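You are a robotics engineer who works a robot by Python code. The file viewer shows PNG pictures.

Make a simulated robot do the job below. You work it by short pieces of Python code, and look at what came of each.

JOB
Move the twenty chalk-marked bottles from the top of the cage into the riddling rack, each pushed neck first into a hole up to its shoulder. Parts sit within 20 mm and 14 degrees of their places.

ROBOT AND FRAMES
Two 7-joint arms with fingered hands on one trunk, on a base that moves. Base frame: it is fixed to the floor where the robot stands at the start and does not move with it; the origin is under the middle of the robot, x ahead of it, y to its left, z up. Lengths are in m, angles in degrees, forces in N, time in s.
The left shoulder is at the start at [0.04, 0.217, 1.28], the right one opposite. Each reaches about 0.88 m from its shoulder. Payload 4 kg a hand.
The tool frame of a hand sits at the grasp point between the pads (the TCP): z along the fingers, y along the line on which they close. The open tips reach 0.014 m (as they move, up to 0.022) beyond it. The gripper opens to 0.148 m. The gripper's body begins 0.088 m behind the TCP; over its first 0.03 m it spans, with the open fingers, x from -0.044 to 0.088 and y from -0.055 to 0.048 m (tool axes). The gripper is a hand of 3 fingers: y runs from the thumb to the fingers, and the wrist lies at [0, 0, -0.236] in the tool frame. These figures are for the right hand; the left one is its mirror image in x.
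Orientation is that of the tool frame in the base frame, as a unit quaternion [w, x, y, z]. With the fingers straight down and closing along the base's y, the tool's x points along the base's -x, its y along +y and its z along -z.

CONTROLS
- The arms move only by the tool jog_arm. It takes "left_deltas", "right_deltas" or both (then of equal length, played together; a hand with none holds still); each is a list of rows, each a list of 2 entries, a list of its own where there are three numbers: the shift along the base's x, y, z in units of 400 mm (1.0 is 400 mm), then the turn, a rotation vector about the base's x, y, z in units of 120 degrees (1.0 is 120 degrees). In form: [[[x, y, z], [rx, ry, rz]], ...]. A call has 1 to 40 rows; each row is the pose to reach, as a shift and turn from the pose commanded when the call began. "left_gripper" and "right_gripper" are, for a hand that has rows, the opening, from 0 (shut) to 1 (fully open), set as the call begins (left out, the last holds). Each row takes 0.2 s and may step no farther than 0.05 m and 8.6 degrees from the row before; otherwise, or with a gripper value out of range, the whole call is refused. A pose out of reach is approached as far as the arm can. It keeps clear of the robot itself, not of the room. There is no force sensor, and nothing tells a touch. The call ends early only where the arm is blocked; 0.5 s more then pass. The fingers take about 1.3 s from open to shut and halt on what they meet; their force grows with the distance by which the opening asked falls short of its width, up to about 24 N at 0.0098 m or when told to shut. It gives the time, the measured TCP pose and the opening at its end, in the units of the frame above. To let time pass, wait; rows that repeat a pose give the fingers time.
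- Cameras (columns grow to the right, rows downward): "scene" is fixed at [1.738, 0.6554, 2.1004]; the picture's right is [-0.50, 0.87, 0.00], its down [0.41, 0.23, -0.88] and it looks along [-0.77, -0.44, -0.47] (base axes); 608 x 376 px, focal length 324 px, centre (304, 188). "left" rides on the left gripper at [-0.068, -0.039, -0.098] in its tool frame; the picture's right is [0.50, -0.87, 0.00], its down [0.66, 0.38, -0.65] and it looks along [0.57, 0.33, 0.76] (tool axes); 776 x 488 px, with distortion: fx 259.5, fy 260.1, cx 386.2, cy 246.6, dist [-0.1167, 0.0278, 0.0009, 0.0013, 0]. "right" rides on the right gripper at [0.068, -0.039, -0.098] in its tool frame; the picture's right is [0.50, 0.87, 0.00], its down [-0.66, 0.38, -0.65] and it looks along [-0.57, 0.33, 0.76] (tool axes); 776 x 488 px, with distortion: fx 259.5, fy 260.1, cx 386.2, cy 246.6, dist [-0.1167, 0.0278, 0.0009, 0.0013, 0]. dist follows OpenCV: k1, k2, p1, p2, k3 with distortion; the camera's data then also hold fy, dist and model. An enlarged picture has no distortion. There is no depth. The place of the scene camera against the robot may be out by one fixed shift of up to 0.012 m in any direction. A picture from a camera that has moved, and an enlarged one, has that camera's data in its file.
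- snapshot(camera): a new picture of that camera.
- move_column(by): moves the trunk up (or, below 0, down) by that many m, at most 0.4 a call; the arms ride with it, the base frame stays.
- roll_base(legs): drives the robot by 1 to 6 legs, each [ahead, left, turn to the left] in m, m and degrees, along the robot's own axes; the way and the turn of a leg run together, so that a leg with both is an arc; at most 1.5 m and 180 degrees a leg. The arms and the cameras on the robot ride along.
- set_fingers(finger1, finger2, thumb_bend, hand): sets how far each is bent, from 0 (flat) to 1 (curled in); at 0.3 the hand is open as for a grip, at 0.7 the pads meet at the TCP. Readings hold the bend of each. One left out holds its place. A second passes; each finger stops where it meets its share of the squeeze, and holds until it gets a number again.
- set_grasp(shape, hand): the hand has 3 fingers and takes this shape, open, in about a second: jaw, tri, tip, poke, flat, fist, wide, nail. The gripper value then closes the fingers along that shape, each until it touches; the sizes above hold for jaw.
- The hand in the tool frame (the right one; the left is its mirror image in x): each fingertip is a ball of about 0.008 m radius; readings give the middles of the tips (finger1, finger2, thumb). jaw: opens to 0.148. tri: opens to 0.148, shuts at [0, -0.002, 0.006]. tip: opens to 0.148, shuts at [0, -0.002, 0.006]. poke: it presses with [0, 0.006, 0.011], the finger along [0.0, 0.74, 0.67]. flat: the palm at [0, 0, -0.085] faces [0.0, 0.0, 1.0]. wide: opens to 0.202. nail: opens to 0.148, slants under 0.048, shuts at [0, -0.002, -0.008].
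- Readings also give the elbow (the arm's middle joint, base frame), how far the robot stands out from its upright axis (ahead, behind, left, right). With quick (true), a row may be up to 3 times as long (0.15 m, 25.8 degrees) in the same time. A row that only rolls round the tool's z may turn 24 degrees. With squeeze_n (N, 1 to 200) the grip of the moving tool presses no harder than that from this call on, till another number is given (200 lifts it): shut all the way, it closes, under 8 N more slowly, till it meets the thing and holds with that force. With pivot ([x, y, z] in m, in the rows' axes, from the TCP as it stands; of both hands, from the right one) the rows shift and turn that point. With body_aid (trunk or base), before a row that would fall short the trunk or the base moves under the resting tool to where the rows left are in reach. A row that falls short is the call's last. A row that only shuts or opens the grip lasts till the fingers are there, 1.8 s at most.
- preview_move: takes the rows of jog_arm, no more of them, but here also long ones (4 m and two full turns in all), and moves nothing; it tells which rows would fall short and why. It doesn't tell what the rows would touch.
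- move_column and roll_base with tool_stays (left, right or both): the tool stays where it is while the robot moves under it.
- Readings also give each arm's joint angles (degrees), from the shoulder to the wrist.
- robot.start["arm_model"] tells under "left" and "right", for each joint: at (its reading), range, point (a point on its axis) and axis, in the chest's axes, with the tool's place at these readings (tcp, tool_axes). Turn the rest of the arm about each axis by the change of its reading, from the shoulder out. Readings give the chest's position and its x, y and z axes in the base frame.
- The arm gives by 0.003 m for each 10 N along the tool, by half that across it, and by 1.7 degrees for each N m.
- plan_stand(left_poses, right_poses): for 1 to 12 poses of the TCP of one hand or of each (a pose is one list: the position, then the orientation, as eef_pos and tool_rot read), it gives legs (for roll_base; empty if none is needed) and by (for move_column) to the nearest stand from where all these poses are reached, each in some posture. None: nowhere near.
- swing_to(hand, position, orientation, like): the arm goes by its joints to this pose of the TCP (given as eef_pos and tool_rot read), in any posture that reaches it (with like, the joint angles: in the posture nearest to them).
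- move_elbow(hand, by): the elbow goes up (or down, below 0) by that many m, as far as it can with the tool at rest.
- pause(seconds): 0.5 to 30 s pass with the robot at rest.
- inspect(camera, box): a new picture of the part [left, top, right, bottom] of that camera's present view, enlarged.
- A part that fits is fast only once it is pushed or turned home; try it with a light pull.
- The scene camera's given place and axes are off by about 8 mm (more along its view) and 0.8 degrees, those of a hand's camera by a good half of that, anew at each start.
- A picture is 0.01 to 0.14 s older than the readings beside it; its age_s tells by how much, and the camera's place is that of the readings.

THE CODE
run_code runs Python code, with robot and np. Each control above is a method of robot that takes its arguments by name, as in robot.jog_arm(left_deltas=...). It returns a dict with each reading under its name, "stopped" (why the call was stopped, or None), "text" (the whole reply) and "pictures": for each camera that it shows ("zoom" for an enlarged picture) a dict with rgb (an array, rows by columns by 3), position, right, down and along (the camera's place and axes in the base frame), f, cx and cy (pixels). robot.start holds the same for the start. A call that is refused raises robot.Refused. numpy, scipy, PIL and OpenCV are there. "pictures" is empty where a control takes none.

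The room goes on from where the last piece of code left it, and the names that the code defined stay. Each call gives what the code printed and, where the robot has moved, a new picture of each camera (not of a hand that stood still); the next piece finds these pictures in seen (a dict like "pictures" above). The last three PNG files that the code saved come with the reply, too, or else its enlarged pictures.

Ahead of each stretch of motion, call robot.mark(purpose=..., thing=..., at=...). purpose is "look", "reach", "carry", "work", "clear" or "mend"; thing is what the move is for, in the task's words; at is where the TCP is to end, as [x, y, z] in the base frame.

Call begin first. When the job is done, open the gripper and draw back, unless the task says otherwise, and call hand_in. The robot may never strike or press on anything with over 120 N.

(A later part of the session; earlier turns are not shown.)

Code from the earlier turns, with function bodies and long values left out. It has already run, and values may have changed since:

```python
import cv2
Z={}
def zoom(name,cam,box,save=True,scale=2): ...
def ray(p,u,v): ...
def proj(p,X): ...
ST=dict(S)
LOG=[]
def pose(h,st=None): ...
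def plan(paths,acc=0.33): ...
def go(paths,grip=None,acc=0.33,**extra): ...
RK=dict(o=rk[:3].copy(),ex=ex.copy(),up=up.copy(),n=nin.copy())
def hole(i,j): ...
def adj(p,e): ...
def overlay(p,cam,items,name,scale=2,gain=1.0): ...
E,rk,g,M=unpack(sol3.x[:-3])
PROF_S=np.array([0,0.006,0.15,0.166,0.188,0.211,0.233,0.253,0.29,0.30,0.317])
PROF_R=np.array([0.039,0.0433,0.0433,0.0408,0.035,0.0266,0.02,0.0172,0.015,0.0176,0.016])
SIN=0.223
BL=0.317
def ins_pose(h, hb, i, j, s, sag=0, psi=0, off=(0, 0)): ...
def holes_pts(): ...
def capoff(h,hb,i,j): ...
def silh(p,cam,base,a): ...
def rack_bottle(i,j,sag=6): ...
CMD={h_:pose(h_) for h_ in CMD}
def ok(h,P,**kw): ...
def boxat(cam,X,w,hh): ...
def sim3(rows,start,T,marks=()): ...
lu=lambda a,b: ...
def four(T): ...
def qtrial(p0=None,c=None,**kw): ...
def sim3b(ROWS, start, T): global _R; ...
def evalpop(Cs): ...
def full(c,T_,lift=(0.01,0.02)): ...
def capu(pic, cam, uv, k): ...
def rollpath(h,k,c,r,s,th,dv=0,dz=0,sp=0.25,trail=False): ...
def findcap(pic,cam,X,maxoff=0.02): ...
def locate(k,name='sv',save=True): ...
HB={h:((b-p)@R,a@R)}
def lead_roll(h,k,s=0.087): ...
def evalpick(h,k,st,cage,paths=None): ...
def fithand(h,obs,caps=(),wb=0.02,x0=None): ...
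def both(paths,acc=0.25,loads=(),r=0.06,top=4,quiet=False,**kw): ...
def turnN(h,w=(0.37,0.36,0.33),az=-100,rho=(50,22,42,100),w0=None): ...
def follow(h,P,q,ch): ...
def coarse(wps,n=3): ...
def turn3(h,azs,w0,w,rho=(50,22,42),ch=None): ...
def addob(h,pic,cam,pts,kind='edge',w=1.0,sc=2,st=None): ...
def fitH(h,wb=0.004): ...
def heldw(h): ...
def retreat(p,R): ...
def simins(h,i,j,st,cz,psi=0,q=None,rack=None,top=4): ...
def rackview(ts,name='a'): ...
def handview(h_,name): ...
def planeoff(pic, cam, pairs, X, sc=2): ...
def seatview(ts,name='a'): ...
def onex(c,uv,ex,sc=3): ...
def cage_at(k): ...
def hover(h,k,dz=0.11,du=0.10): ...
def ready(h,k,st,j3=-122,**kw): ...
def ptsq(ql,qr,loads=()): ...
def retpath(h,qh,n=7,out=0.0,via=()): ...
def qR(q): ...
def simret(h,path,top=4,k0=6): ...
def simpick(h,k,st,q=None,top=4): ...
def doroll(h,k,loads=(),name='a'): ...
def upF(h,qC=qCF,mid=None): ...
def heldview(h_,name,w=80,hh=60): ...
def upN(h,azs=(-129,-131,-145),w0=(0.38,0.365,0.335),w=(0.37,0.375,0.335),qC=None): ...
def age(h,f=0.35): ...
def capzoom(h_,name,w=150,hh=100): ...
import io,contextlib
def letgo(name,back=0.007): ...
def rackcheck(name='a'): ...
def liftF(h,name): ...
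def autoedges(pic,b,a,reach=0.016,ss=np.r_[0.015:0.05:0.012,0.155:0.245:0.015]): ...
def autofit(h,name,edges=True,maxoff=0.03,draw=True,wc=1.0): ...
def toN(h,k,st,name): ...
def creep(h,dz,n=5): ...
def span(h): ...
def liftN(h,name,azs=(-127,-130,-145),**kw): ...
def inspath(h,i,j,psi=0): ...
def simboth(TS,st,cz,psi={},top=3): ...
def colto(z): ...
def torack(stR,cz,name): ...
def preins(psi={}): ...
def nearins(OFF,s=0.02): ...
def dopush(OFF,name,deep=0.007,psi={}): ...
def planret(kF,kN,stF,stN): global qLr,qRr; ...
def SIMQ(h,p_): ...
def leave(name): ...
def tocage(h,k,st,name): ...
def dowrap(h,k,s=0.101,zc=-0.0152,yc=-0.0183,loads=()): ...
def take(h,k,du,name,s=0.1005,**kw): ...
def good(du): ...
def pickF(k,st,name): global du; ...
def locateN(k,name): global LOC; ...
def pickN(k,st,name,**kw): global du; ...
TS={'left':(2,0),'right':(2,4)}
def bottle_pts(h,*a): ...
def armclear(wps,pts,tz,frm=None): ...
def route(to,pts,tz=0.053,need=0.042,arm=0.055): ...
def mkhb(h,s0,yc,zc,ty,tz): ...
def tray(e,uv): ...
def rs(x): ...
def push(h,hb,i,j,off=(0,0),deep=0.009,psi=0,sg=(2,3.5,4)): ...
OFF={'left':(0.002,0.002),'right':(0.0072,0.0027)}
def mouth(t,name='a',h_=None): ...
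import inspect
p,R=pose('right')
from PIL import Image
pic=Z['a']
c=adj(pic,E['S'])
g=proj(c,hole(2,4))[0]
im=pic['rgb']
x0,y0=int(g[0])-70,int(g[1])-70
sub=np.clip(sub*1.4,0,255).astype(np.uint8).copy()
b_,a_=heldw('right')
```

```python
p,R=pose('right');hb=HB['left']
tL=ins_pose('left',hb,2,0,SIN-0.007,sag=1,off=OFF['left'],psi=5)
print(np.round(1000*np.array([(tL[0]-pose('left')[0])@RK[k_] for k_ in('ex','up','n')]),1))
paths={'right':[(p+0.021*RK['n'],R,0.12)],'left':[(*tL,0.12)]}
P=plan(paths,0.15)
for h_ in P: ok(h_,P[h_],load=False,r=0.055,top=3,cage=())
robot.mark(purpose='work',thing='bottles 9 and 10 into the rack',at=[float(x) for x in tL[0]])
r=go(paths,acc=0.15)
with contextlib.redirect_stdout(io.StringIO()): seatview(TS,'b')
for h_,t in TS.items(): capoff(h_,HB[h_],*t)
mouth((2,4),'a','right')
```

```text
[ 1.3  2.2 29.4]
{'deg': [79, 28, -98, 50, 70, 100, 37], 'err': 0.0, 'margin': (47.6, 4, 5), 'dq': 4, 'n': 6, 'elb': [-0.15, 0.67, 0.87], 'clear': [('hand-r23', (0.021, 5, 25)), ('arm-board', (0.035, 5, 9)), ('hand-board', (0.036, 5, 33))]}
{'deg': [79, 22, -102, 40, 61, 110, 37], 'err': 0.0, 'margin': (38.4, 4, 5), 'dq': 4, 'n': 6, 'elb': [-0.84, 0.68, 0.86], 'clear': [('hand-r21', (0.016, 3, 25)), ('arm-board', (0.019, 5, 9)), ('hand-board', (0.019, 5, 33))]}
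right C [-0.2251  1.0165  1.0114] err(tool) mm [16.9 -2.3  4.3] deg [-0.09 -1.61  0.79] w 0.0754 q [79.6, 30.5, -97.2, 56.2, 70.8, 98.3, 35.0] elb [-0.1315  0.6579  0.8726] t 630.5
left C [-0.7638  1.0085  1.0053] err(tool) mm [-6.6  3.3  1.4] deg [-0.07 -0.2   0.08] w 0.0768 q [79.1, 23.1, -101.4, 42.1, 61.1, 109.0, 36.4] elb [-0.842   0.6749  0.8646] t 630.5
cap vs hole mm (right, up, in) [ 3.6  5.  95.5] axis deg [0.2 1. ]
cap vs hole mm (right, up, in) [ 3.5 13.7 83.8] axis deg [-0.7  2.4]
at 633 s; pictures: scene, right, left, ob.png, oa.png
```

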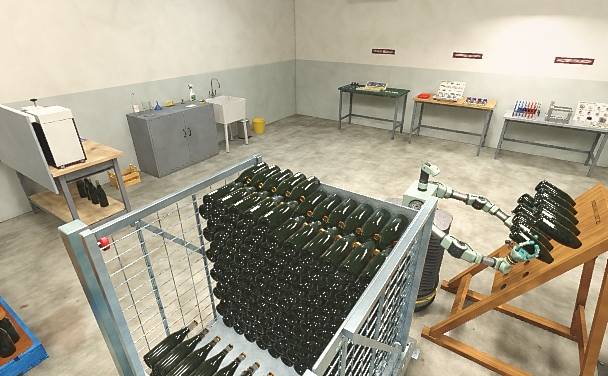

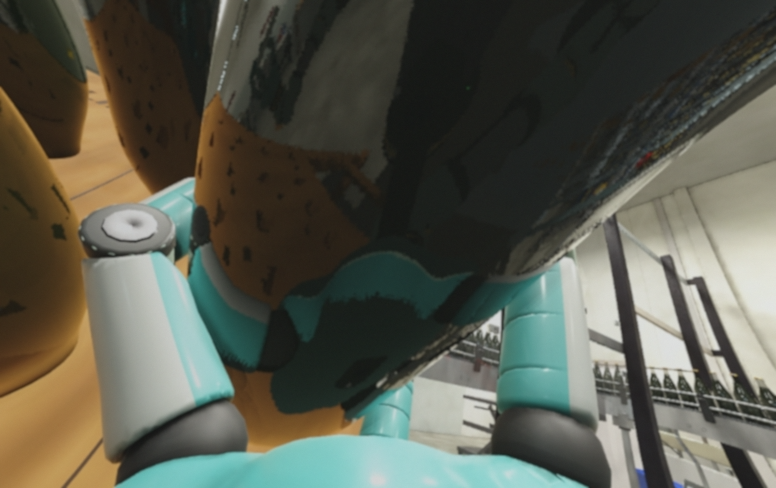

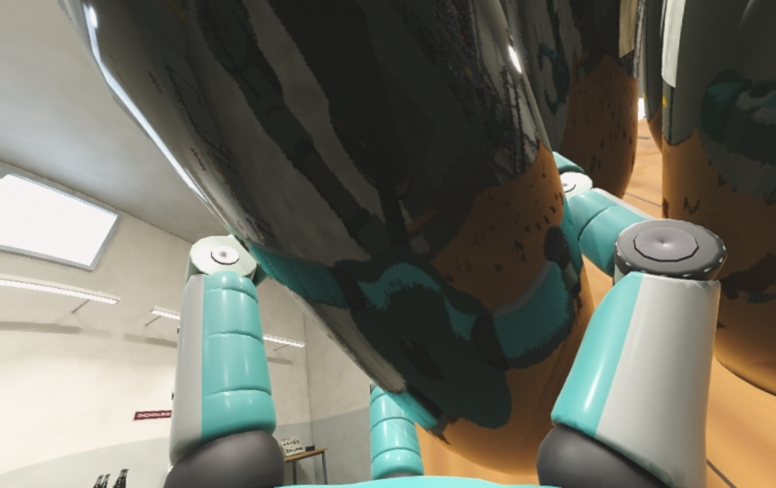

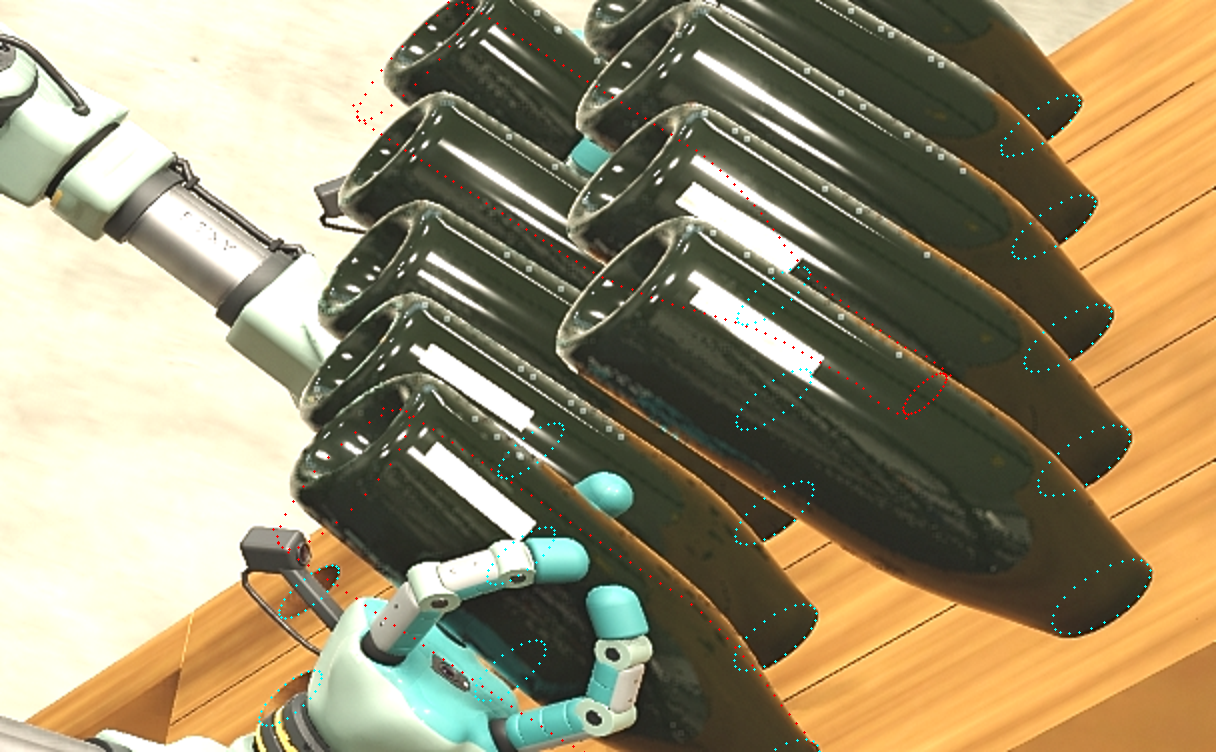

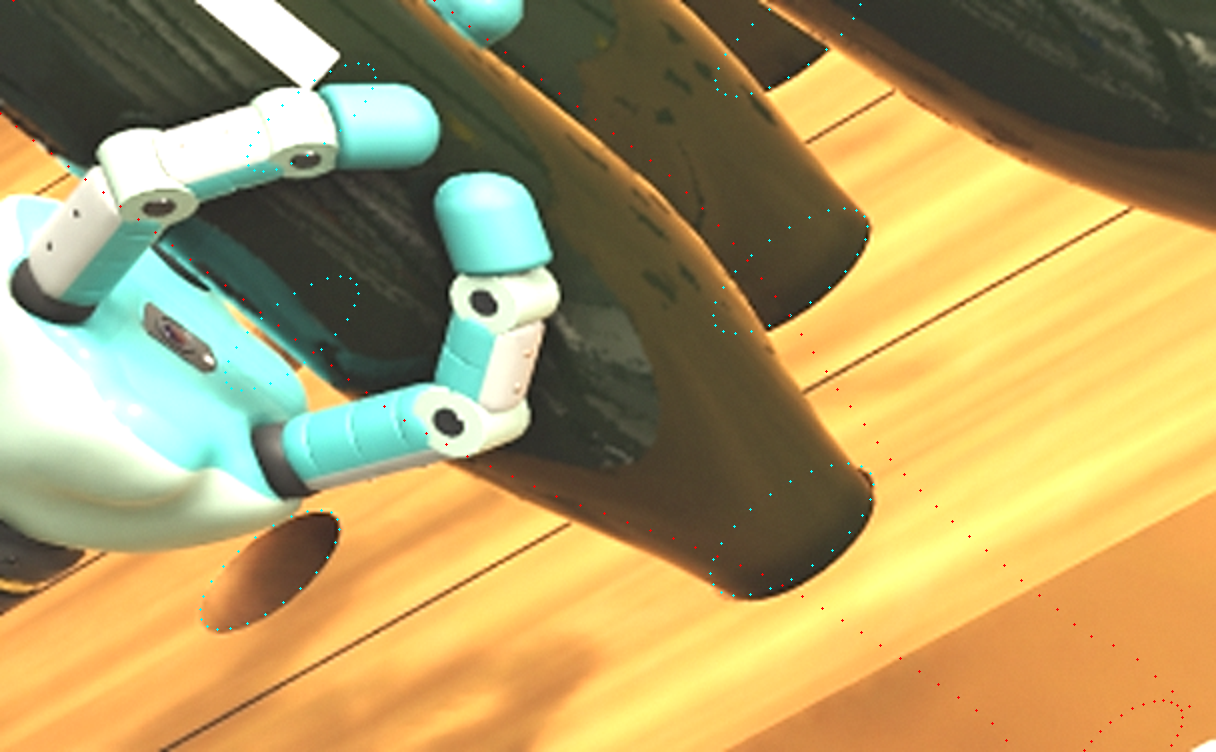

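```python
print(PROF_S,PROF_R)
with contextlib.redirect_stdout(io.StringIO()): zoom('a','scene',boxat('scene',hole(2,4)-0.12*RK['n'],64,42),save=False)
def rb(t,s,sag):
    sg=np.radians(sag);a=RK['n']*np.cos(sg)+RK['up']*np.sin(sg);return hole(*t)-a*s,a
overlay(Z['a'],'S',[(silh(Z['a'],'S',*rb((2,4),SIN,1.5)),(255,0,0)),(silh(Z['a'],'S',*rack_bottle(2,3)),(255,255,0)),(holes_pts(),(0,255,255))],'oa',gain=1.6,scale=2)
print(ST['right_joint angles'],ST['chest position'])
```

```text
[0.    0.006 0.15  0.166 0.188 0.211 0.233 0.253 0.29  0.3   0.317] [0.039  0.0433 0.0433 0.0408 0.035  0.0266 0.02   0.0172 0.015  0.0176 0.016 ]
[79.6, 30.5, -97.2, 56.2, 70.8, 98.3, 35.0] [-0.4887, 0.3301, 0.9365]
at 637 s; pictures: oa.png
```

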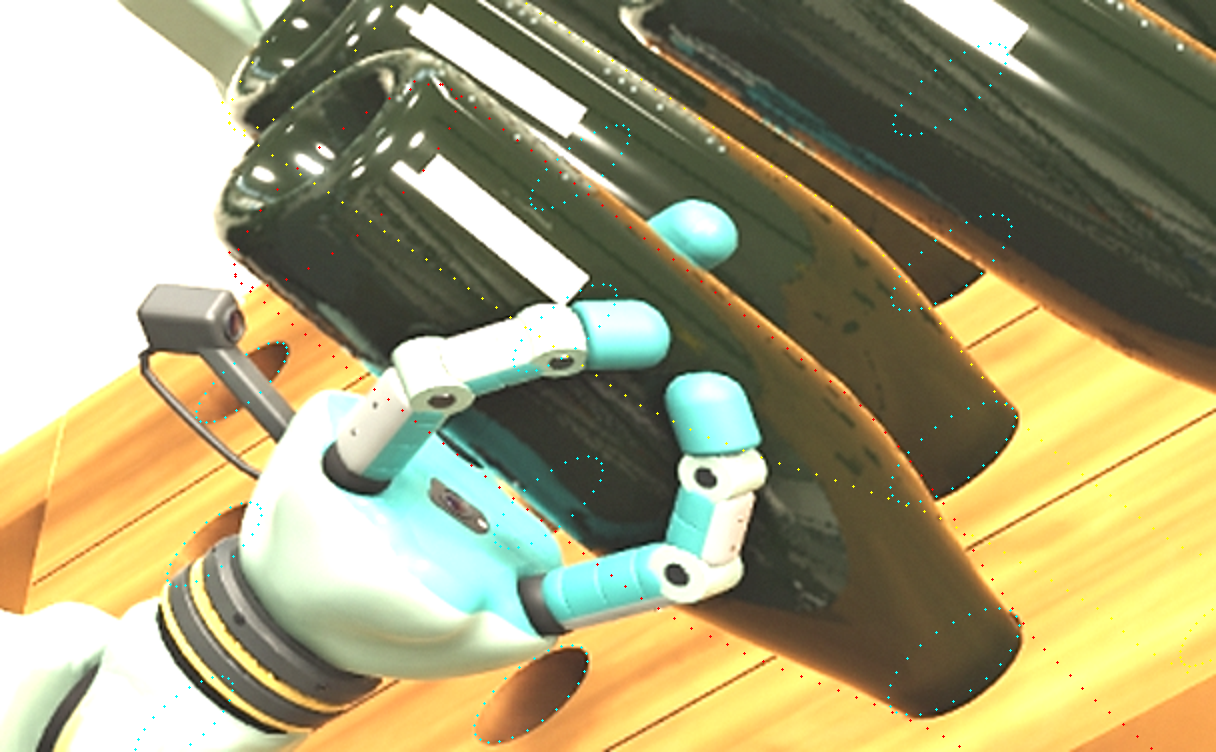

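```python
from scipy.spatial.transform import Rotation as Rot
def rd(L,h):
    q=L[h+'_tool_rot'];return np.array(L[h+'_eef_pos']),Rot.from_quat([q[1],q[2],q[3],q[0]]).as_matrix()
print(list(LOG[-1].keys()))
for L in LOG[-10:]:
    try:
        p,R=rd(L,'right');hb_=HB['right'];a=R@hb_[1];X=p+R@hb_[0]+a*0.233-hole(2,4)
        print(L['clock'],np.round(1000*np.array([X@RK['ex'],X@RK['up'],X@RK['n']]),1),np.round(np.degrees([a@RK['ex'],a@RK['up']]),2),L['right_joint angles'],L['chest position'],L['right_gripper_width'])
    except Exception as e: print(e)
```

```text
['stopped', 'text', 'clock', 'left_eef_pos', 'left_tool_rot', 'left_gripper_width', 'left_shape', 'left_bend', 'left_fingertips', 'left_joint angles', 'left_elbow', 'right_eef_pos', 'right_tool_rot', 'right_gripper_width', 'right_shape', 'right_bend', 'right_fingertips', 'right_joint angles', 'right_elbow', "left joints allow a turn about the tool's z of", "right joints allow a turn about the tool's z of", 'trunk travel left (down, up)', 'robot x, y, heading', 'stands out', 'chest position', 'chest axes']
590.1 [  688.1   180.5 -1618.6] [56.86  4.93] [133.2, 55.3, -82.0, 90.1, 82.4, 46.4, 52.2] [-0.0467, 0.0519, 1.3359] 0.0765
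596.1 [  15.6  665.8 -775.3] [-3.85 29.98] [133.1, 55.4, -81.9, 90.3, 82.9, 46.4, 51.9] [-0.4857, 0.3375, 1.3365] 0.0764
601.8 [  13.4  321.1 -576.9] [-3.91 29.9 ] [133.1, 55.2, -82.0, 89.9, 82.6, 46.5, 52.2] [-0.4879, 0.3356, 0.9371] 0.0764
602.5 [  12.9  320.1 -574.6] [-3.91 29.9 ] [132.8, 55.4, -82.0, 90.2, 82.7, 46.6, 51.9] [-0.4878, 0.3356, 0.9371] 0.0764
608.0 [   5.2   -2.6 -117.9] [-0.08  2.04] [82.8, 49.0, -94.0, 98.0, 73.7, 97.9, 10.5] [-0.4875, 0.3362, 0.9342] 0.0763
612.1 [2.6 8.3 0.6] [-0.95  2.53] [79.5, 30.4, -97.8, 56.3, 70.8, 99.3, 34.5] [-0.4901, 0.3291, 0.9363] 0.0743
618.2 [ 5.7  4.8 -5.4] [-0.05  4.1 ] [79.3, 32.8, -97.0, 61.3, 68.2, 101.7, 29.9] [-0.4878, 0.3382, 0.9358] 0.0762
621.1 [ 4.4  6.2 -4.7] [-0.47  3.6 ] [79.5, 32.8, -97.0, 61.4, 68.7, 101.2, 30.6] [-0.488, 0.3383, 0.9358] 0.0761
626.8 [ 4.7  7.7 -5. ] [-0.47  3.28] [79.8, 32.8, -96.9, 61.6, 69.4, 100.4, 30.7] [-0.4879, 0.3384, 0.9358] 0.0754
630.5 [ 4.6 10.3 -0.1] [-0.71  2.36] [79.6, 30.5, -97.2, 56.2, 70.8, 98.3, 35.0] [-0.4887, 0.3301, 0.9365] 0.0754
at 637 s; pictures: none, as the robot has not moved
```

```python
for L in LOG[-8:]:
    print(L['clock'],L['right_fingertips'],L['right_bend'])
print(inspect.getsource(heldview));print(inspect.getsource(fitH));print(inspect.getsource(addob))
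with contextlib.redirect_stdout(io.StringIO()): zoom('c','right',[0,0,776,488],save=False)
overlay(Z['c'],'R',[(silh(Z['c'],'R',*heldw('right')),(255,0,0)),(holes_pts(),(0,255,255)),(silh(Z['c'],'R',*rack_bottle(2,3)),(255,255,0))],'oc',gain=1.6,scale=2)
```

```text
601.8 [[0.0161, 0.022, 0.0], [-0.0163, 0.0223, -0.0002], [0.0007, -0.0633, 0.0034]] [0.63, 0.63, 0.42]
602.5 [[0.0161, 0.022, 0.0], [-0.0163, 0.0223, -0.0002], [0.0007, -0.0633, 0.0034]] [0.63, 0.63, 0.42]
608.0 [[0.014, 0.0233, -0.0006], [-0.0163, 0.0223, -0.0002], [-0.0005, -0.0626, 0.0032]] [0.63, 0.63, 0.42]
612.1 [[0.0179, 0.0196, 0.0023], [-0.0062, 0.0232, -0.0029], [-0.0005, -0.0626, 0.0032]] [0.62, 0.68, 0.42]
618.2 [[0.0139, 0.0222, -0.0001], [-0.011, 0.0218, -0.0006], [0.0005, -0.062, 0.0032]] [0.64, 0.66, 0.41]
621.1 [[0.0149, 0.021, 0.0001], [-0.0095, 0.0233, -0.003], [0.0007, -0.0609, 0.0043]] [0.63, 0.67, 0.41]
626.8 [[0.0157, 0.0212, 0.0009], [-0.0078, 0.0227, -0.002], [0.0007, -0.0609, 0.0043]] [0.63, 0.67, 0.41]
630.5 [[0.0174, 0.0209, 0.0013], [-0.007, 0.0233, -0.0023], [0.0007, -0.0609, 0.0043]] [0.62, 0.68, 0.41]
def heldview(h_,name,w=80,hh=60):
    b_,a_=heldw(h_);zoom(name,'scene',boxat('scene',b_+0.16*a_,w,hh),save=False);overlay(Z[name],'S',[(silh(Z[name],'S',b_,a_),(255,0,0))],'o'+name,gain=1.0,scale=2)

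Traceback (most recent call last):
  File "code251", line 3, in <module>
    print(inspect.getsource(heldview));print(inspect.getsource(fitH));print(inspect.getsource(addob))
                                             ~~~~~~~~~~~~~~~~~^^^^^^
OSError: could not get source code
at 637 s; pictures: none, as the robot has not moved
```

```python
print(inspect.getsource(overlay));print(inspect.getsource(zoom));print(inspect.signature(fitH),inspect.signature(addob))
pic=seen['right'];print(pic.keys())
im=np.clip(255*(pic['rgb']/255.)**0.6,0,255).astype(np.uint8);im=cv2.resize(im,None,fx=2,fy=2,interpolation=cv2.INTER_CUBIC)
c=adj(pic,E['R'])
def drawp(im,c,P,col,sc=2):
    P=P[((P-c['position'])@c['along'])>0.01]
    for u,v in proj(c,P):
        if abs(u)<3000 and abs(v)<3000: cv2.circle(im,(int((u+0.5)*sc),int((v+0.5)*sc)),2,col,-1)
drawp(im,c,silh(pic,'R',*heldw('right')),(255,0,0));drawp(im,c,holes_pts(),(0,255,255))
for t in((2,3),(3,4),(3,3)): drawp(im,c,silh(pic,'R',*rack_bottle(*t)),(255,255,0))
Image.fromarray(im).save('m.png')
```

```text
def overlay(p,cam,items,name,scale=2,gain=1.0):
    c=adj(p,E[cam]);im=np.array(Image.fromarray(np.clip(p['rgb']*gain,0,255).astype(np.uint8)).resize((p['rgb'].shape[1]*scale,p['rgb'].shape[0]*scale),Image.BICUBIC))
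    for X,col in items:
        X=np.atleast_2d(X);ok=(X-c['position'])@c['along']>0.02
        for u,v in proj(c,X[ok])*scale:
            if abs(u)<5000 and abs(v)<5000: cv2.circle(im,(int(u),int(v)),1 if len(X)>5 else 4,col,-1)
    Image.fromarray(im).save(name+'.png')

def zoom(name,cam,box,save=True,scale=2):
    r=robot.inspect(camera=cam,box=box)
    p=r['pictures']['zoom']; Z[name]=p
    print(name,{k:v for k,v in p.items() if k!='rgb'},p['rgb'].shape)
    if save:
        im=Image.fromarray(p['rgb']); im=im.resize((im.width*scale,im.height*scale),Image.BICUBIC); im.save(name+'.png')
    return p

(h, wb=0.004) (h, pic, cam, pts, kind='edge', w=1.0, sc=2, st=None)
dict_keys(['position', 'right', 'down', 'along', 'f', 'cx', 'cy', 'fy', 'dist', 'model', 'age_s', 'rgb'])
at 637 s; pictures: m.png
```

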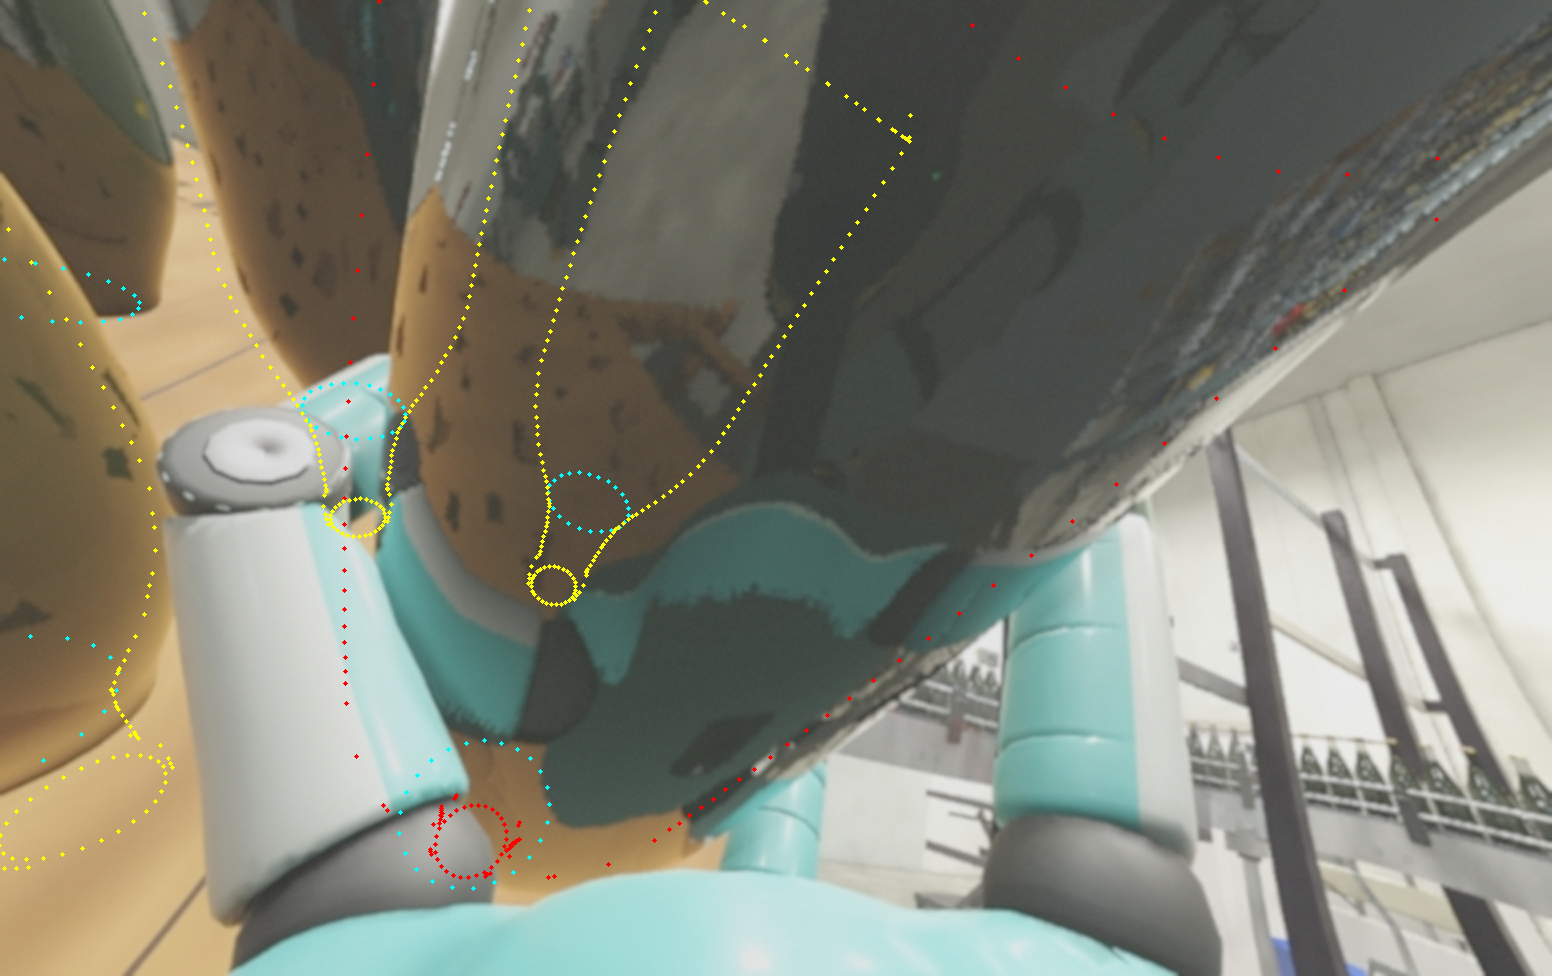

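```python
old=Z['c'];print({k_:v for k_,v in old.items() if k_!='rgb'})
Lold=[L for L in LOG if abs(L['clock']-608.0)<0.05][0]
po,Ro=pose('right',Lold)
overlay(old,'R',[(silh(old,'R',po+Ro@HB['right'][0],Ro@HB['right'][1]),(255,0,0)),(holes_pts(),(0,255,255))],'oc',gain=1.4,scale=2)
with contextlib.redirect_stdout(io.StringIO()):
    zoom('d','right',[0,100,240,440],save=False);zoom('e','right',[300,200,700,460],save=False)
for n_ in 'de':
    overlay(Z[n_],'R',[(silh(Z[n_],'R',*heldw('right')),(255,0,0)),(holes_pts(),(0,255,255))],'o'+n_,gain=1.5,scale=2)
```

```text
{'position': array([-0.2095,  0.8197,  1.0044]), 'right': array([ 0.8327, -0.5063,  0.2244]), 'down': array([ 0.3996,  0.2689, -0.8763]), 'along': array([0.3833, 0.8193, 0.4262]), 'f': 701.8, 'cx': 855.3, 'cy': -250.7, 'age_s': 0.046}
at 640 s; pictures: oc.png, od.png, oe.png
```

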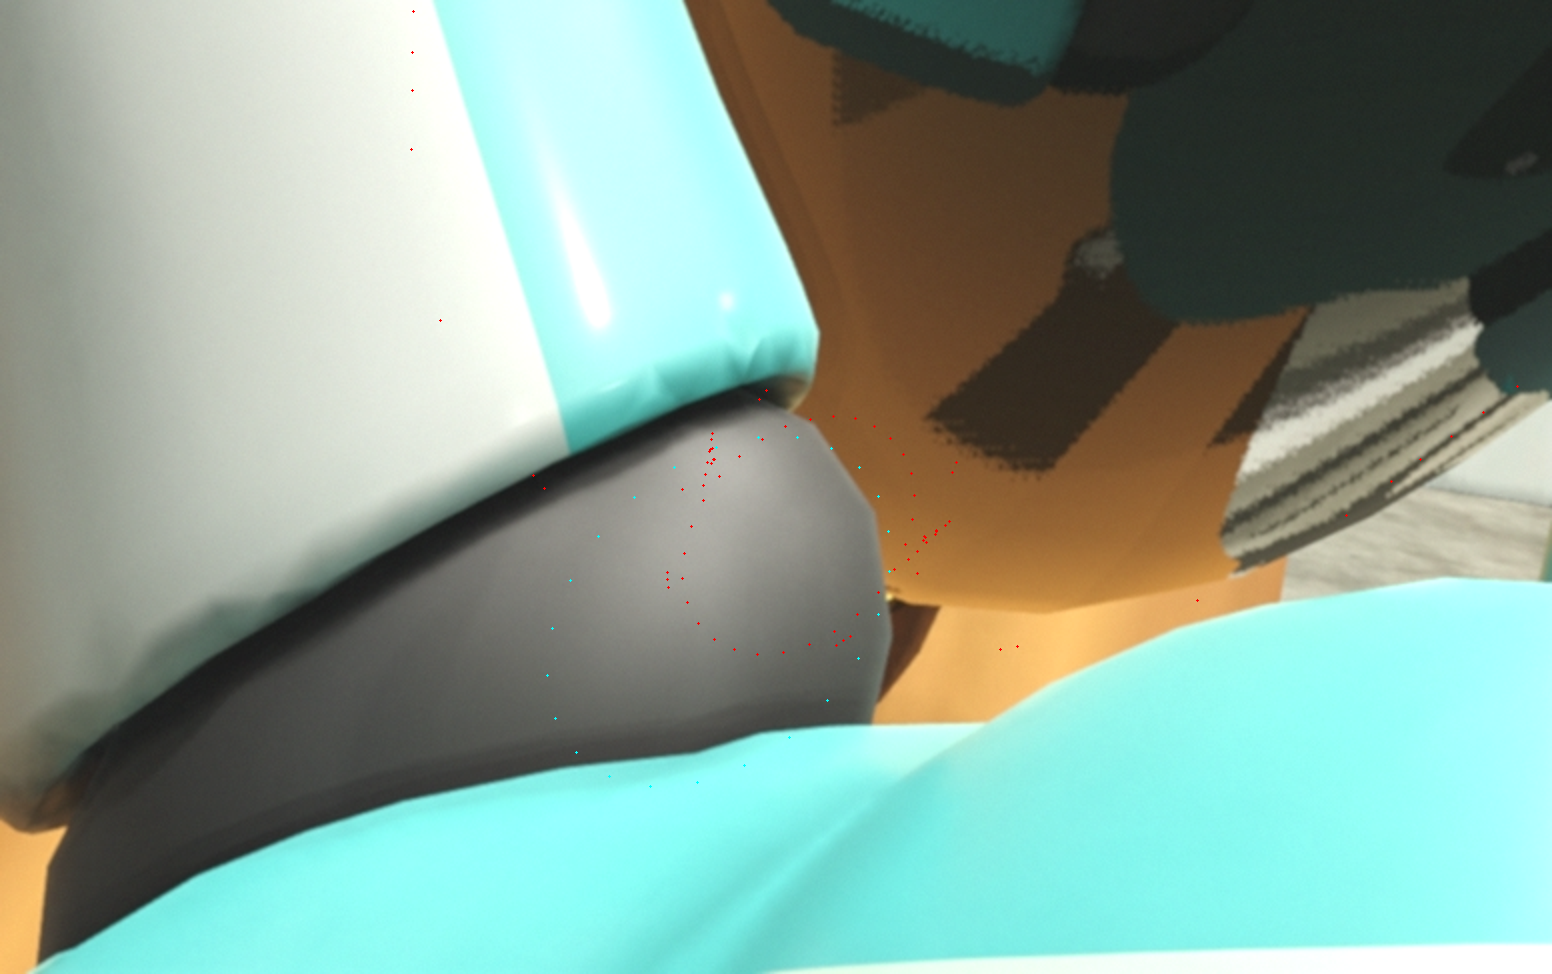

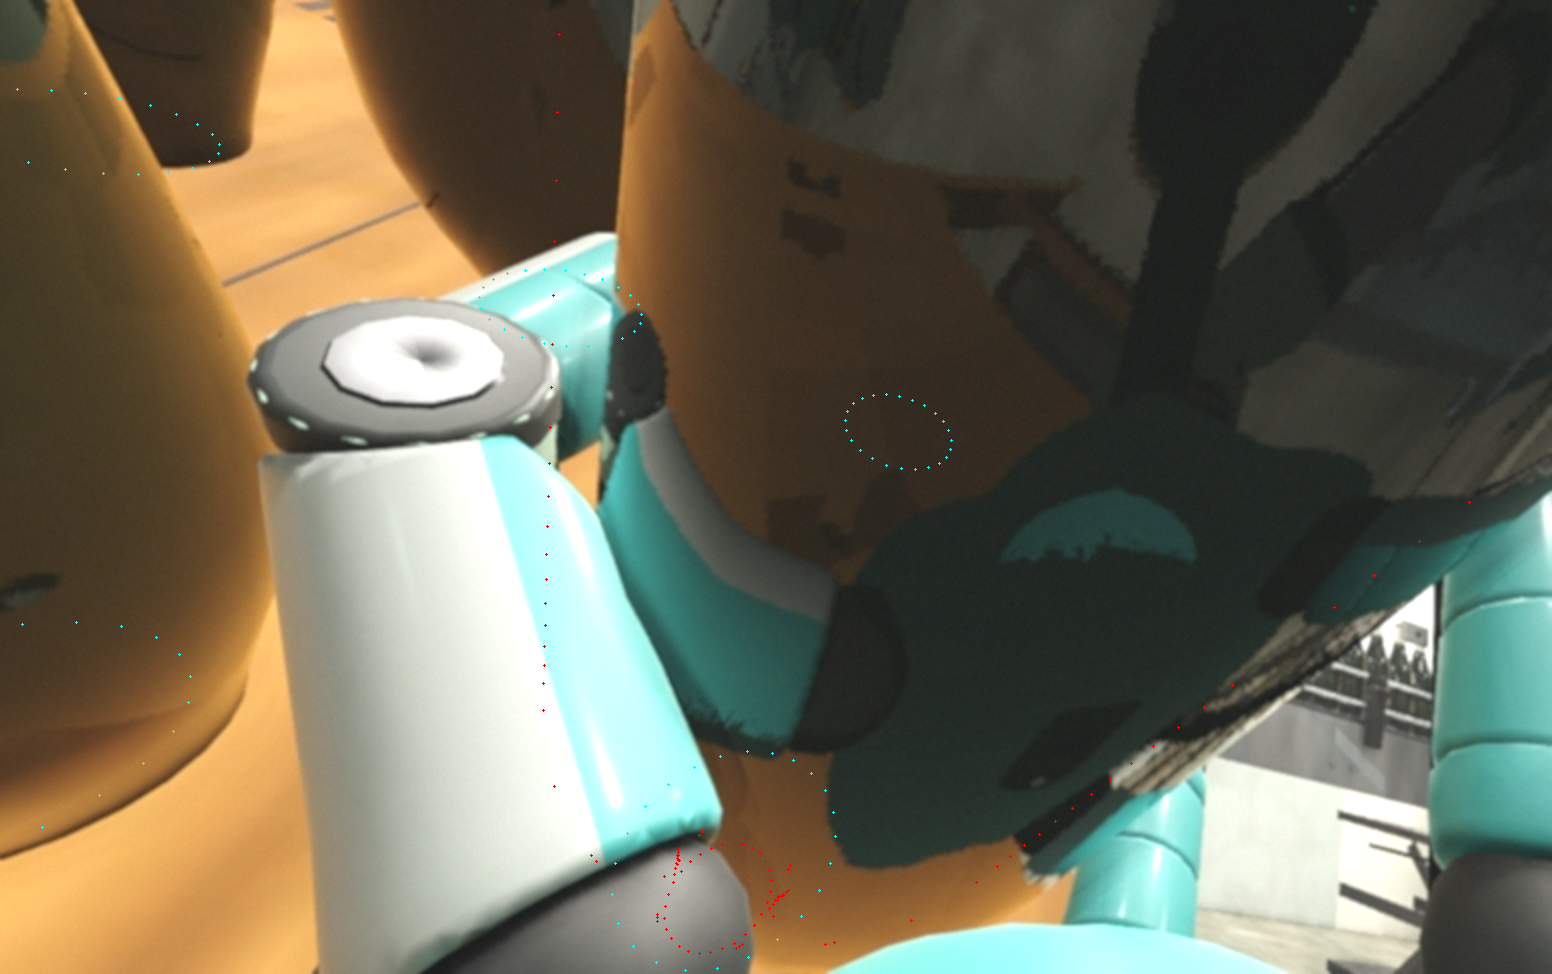

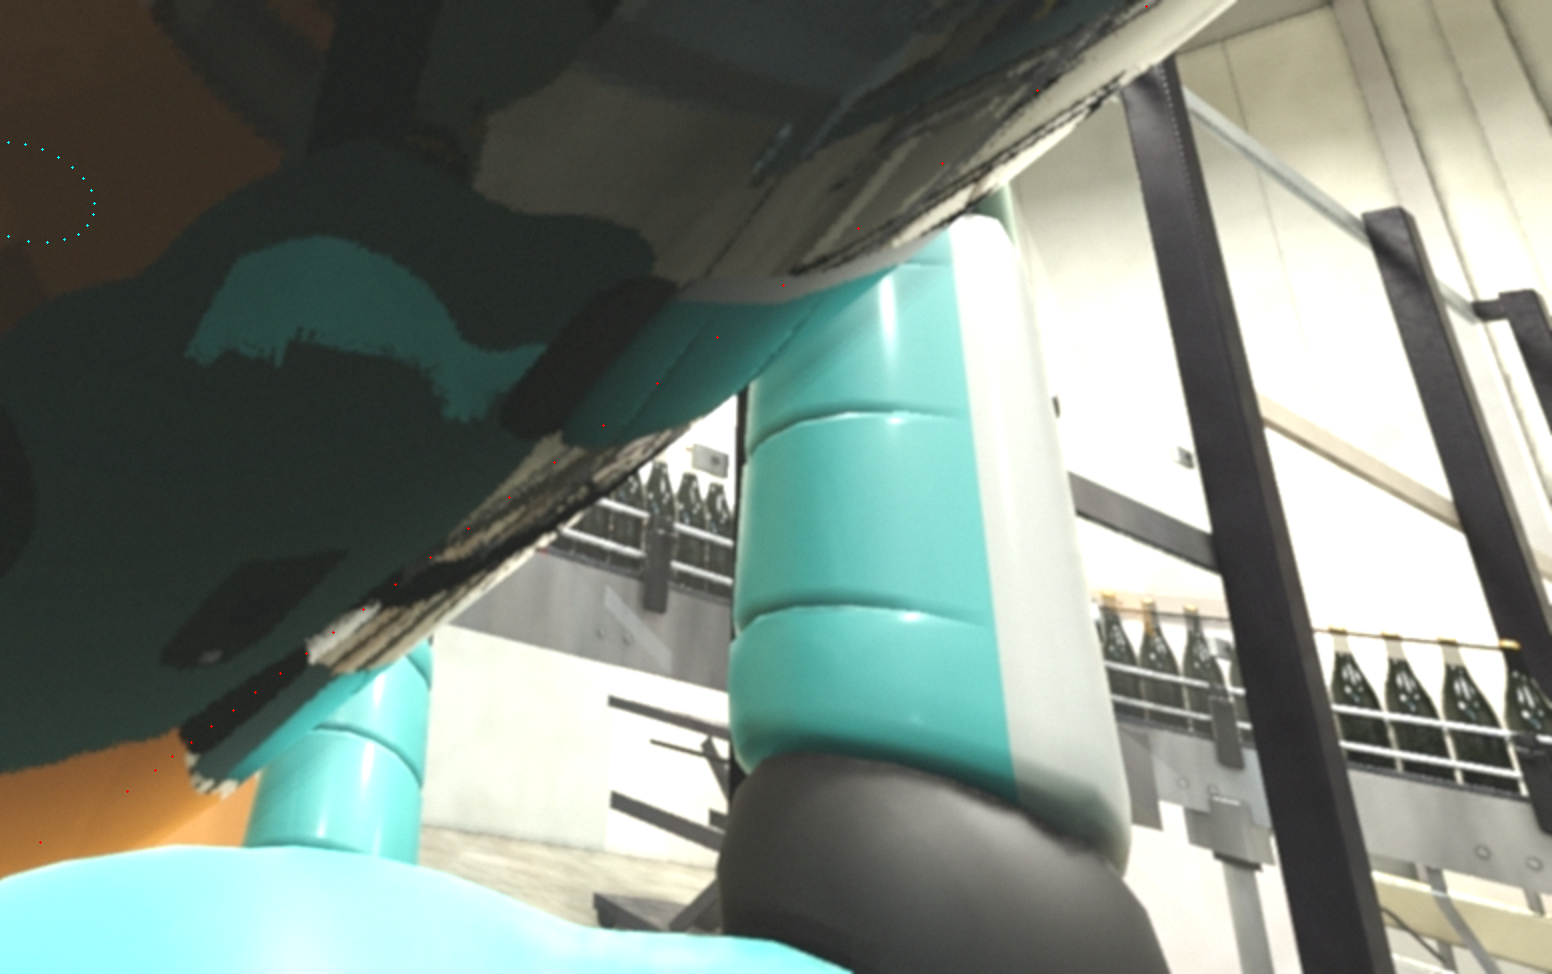

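```python
from scipy.optimize import least_squares
def rays_(n_,pts,cam='R'):
    c=adj(Z[n_],E[cam]);return [ray(c,u/2,v/2) for u,v in pts]
edg=rays_('d',[(632,40),(622,150),(615,230),(604,400),(600,490),(1435,590),(1290,695),(1200,770),(1050,882)])+rays_('e',[(1235,3),(1010,180),(735,397),(560,525),(430,635),(225,795),(150,828)])
rim={(2,3):rays_('d',[(0,858),(100,818),(160,785),(215,738),(243,690)]),(3,2):rays_('d',[(165,167),(210,164),(248,148)])}
def tang(o,d,b,a):
    t=np.linspace(0.02,0.4,760)[:,None];X=o+d/np.linalg.norm(d)*t-b;s=X@a;r_=np.linalg.norm(X-s[:,None]*a,axis=1)
    return (r_-np.interp(s,PROF_S,PROF_R)).min()
def res(x,smouth=0.232):
    off=x[0]*RK['ex']+x[1]*RK['up']+x[2]*RK['n'];M=hole(2,4)+off+x[3]*RK['ex']+x[4]*RK['up']
    a=RK['n']+x[5]*RK['ex']+x[6]*RK['up'];a/=np.linalg.norm(a);b=M-a*smouth
    out=[tang(o,d,b,a)/0.0003 for o,d in edg]
    for t,rs in rim.items():
        H=hole(*t)+off
        for o,d in rs:
            Y=o+d*((H-o)@RK['n'])/(d@RK['n']);out.append((np.linalg.norm(Y-H)-0.0225)/(0.0006 if t==(2,3) else 0.002))
    return np.r_[out,x[2]/0.004]
for sm in(0.229,0.232,0.235):
    f=least_squares(res,[0.007,0.002,0,0,0,0,0.03],args=(sm,),diff_step=None,x_scale=0.001)
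    print(sm,'board',np.round(1000*f.x[:3],1),'neck rel',np.round(1000*f.x[3:5],1),'axis',np.round(np.degrees(f.x[5:]),1),'res',np.round(f.fun,1),'sd',np.round(1000*np.sqrt(np.diag(np.linalg.inv(f.jac.T@f.jac)))[:5],1))
```

```text
0.229 board [ 8.5  0.6 -6.5] neck rel [4.5 5.7] axis [0.7 1.3] res [-0.5 -0.1  0.3  0.4  0.   1.  -0.1  1.5  1.1 -1.2 -0.7  0.1 -0.9  1.   2.2 -4.   0.3 -0.2  0.1  0.   0.2 -0.4 -0.4 -0.2 -1.6] sd [0.8 0.7 1.5 1.3 1.1]
0.232 board [10.  -0.5 -9.7] neck rel [3.1 6.1] axis [0.8 1.1] res [-0.4  0.   0.4  0.4  0.   1.2 -0.1  1.3  0.5 -0.7 -0.4  0.2 -0.9  0.8  1.6 -3.7  0.  -0.4 -0.  -0.1  0.   1.1  0.8  0.2 -2.4] sd [0.7 0.7 1.3 1.3 1. ]
0.235 board [ 8.5  0.6 -6.5] neck rel [5.  5.7] axis [0.9 1.4] res [-0.7 -0.1  0.3  0.6  0.3  1.1 -0.1  1.4  0.7 -0.9 -0.6  0.1 -0.9  0.9  1.8 -3.4  0.3 -0.2  0.1  0.   0.2 -0.4 -0.4 -0.2 -1.6] sd [0.8 0.7 1.5 1.3 1.1]
at 640 s; pictures: none, as the robot has not moved
```

```python
p,R=pose('right')
robot.mark(purpose='mend',thing='bottle 10 into the rack',at=[float(x) for x in p+0.006*RK['n']-0.004*RK['ex']])
r=go({'right':[(p-0.018*RK['n'],R,0.1,0.002),(p-0.02*RK['n']-0.0045*RK['ex']-0.001*RK['up'],R,0.05)]},acc=0.15)
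def mouthrd(h,t,s=0.233):
    p,R=pose(h);a=R@HB[h][1];X=p+R@HB[h][0]+a*s-hole(*t)
    print('step vs mouth mm',np.round(1000*np.array([X@RK['ex'],X@RK['up'],X@RK['n']]),1),'axis',np.round(np.degrees([a@RK['ex'],a@RK['up']]),2))
def mouthbig(t,h,s=None,name='m'):
    with contextlib.redirect_stdout(io.StringIO()): zoom('a','scene',boxat('scene',hole(*t)-0.02*RK['n'],50,34),save=False)
    pic=Z['a'];c=adj(pic,E['S']);g=proj(c,hole(*t))[0];im=pic['rgb'];x0,y0=int(g[0])-70,int(g[1])-70
    sub=np.clip(cv2.resize(im[y0:y0+120,x0:x0+140],None,fx=7,fy=7,interpolation=cv2.INTER_CUBIC)*1.4,0,255).astype(np.uint8).copy()
    b_,a_=heldw(h);s=(hole(*t)-b_)@RK['n']/(a_@RK['n']) if s is None else s
    for P_,col in((silh(pic,'S',hole(*t)-a_*s,a_),(255,0,0)),(holes_pts(),(0,255,255))):
        for u,v in proj(c,P_): cv2.circle(sub,(int((u+0.5-x0)*7),int((v+0.5-y0)*7)),2,col,-1)
    Image.fromarray(sub).save(name+'.png')
mouthrd('right',(2,4));mouthbig((2,4),'right')
```

```text
right C [-0.2286  1.0105  1.0113] err(tool) mm [ 2.2 -1.1  1.3] deg [ 0.12  0.23 -0.24] w 0.076 q [79.6, 31.0, -97.1, 58.1, 68.6, 101.1, 31.2] elb [-0.1294  0.6598  0.8729] t 643.3
step vs mouth mm [ 3.5 11.4 -4.2] axis [0.32 4.18]
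at 645 s; pictures: scene, right, m.png
```

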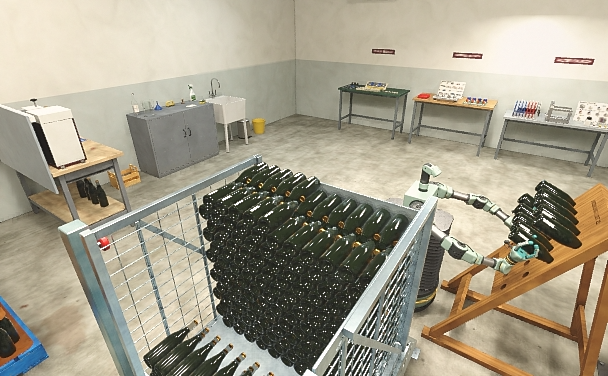

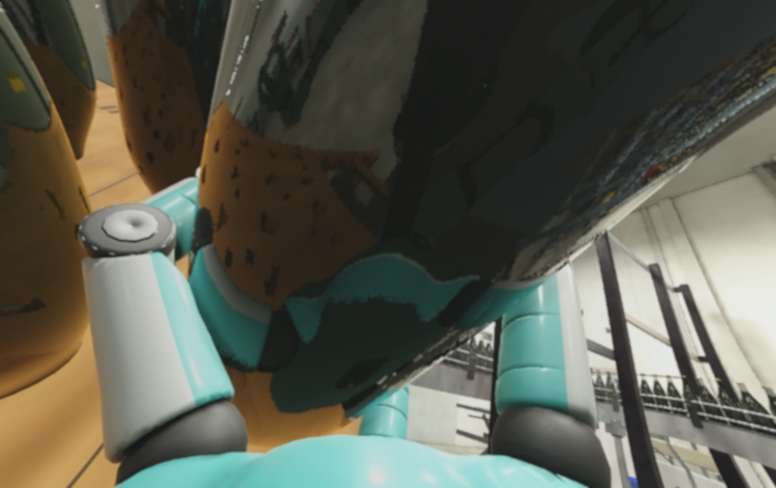

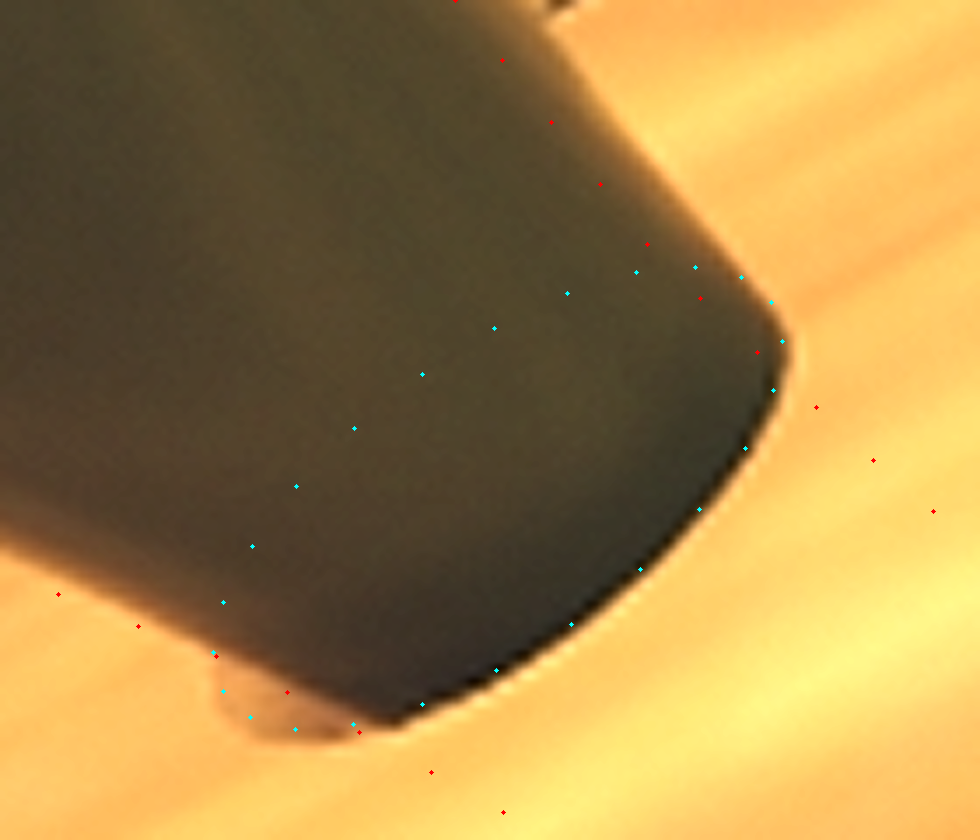

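```python
p,R=pose('right')
r=go({'right':[(p-0.0032*RK['up']-0.0005*RK['ex'],R,0.05)]},acc=0.15)
mouthrd('right',(2,4));mouthbig((2,4),'right')
```

```text
right C [-0.2302  1.0085  1.007 ] err(tool) mm [ 1.9 -2.2 -0.3] deg [ 0.04  0.14 -0.23] w 0.0757 q [79.2, 31.0, -96.9, 58.5, 68.2, 101.4, 30.7] elb [-0.1307  0.6589  0.8685] t 648.6
step vs mouth mm [ 1.9  6.5 -3.7] axis [0.3 4.1]
at 650 s; pictures: scene, right, m.png
```

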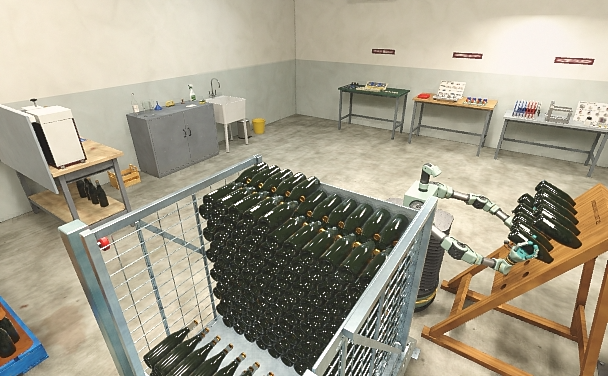

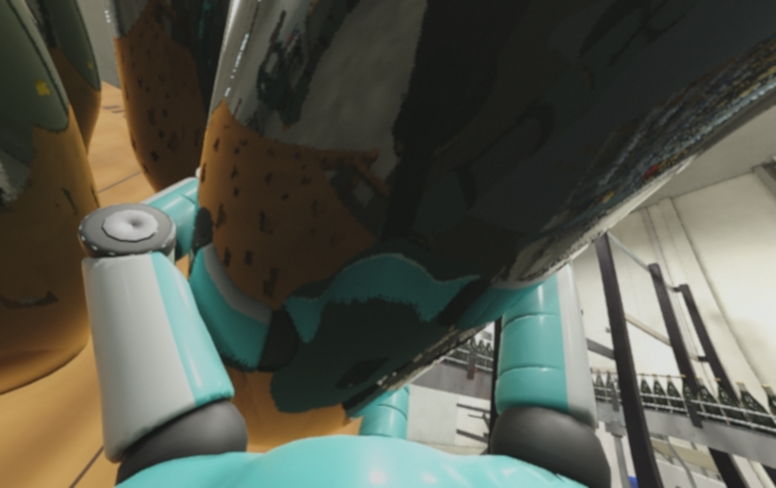

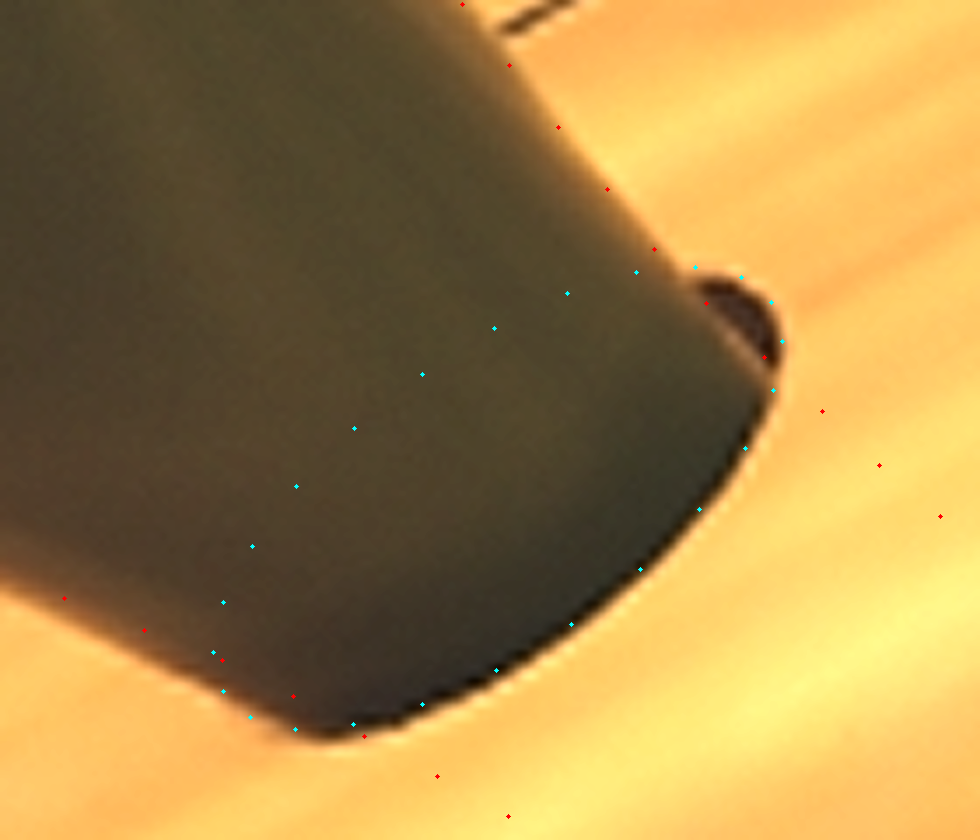

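```python
p,R=pose('right')
r=go({'right':[(p+0.017*RK['n']+0.0003*RK['up'],R,0.08)]},acc=0.15)
mouthrd('right',(2,4));capoff('right',HB['right'],2,4);mouthbig((2,4),'right')
with contextlib.redirect_stdout(io.StringIO()): zoom('a','scene',boxat('scene',hole(2,4)-0.12*RK['n'],64,42),save=False)
overlay(Z['a'],'S',[(silh(Z['a'],'S',*rb((2,4),0.226,2)),(255,0,0)),(holes_pts(),(0,255,255))],'oa',gain=1.6,scale=2)
```

```text
right C [-0.2287  1.021   1.0012] err(tool) mm [ 5.1 -0.6  1. ] deg [0.19 0.22 0.07] w 0.0756 q [78.9, 28.0, -98.2, 51.5, 68.6, 101.7, 35.0] elb [-0.1469  0.6656  0.8676] t 654.4
step vs mouth mm [2.8 7.9 9.9] axis [0.01 4.18]
cap vs hole mm (right, up, in) [ 2.9 14.  93.6] axis deg [0.  4.2]
at 657 s; pictures: scene, right, m.png, oa.png
```

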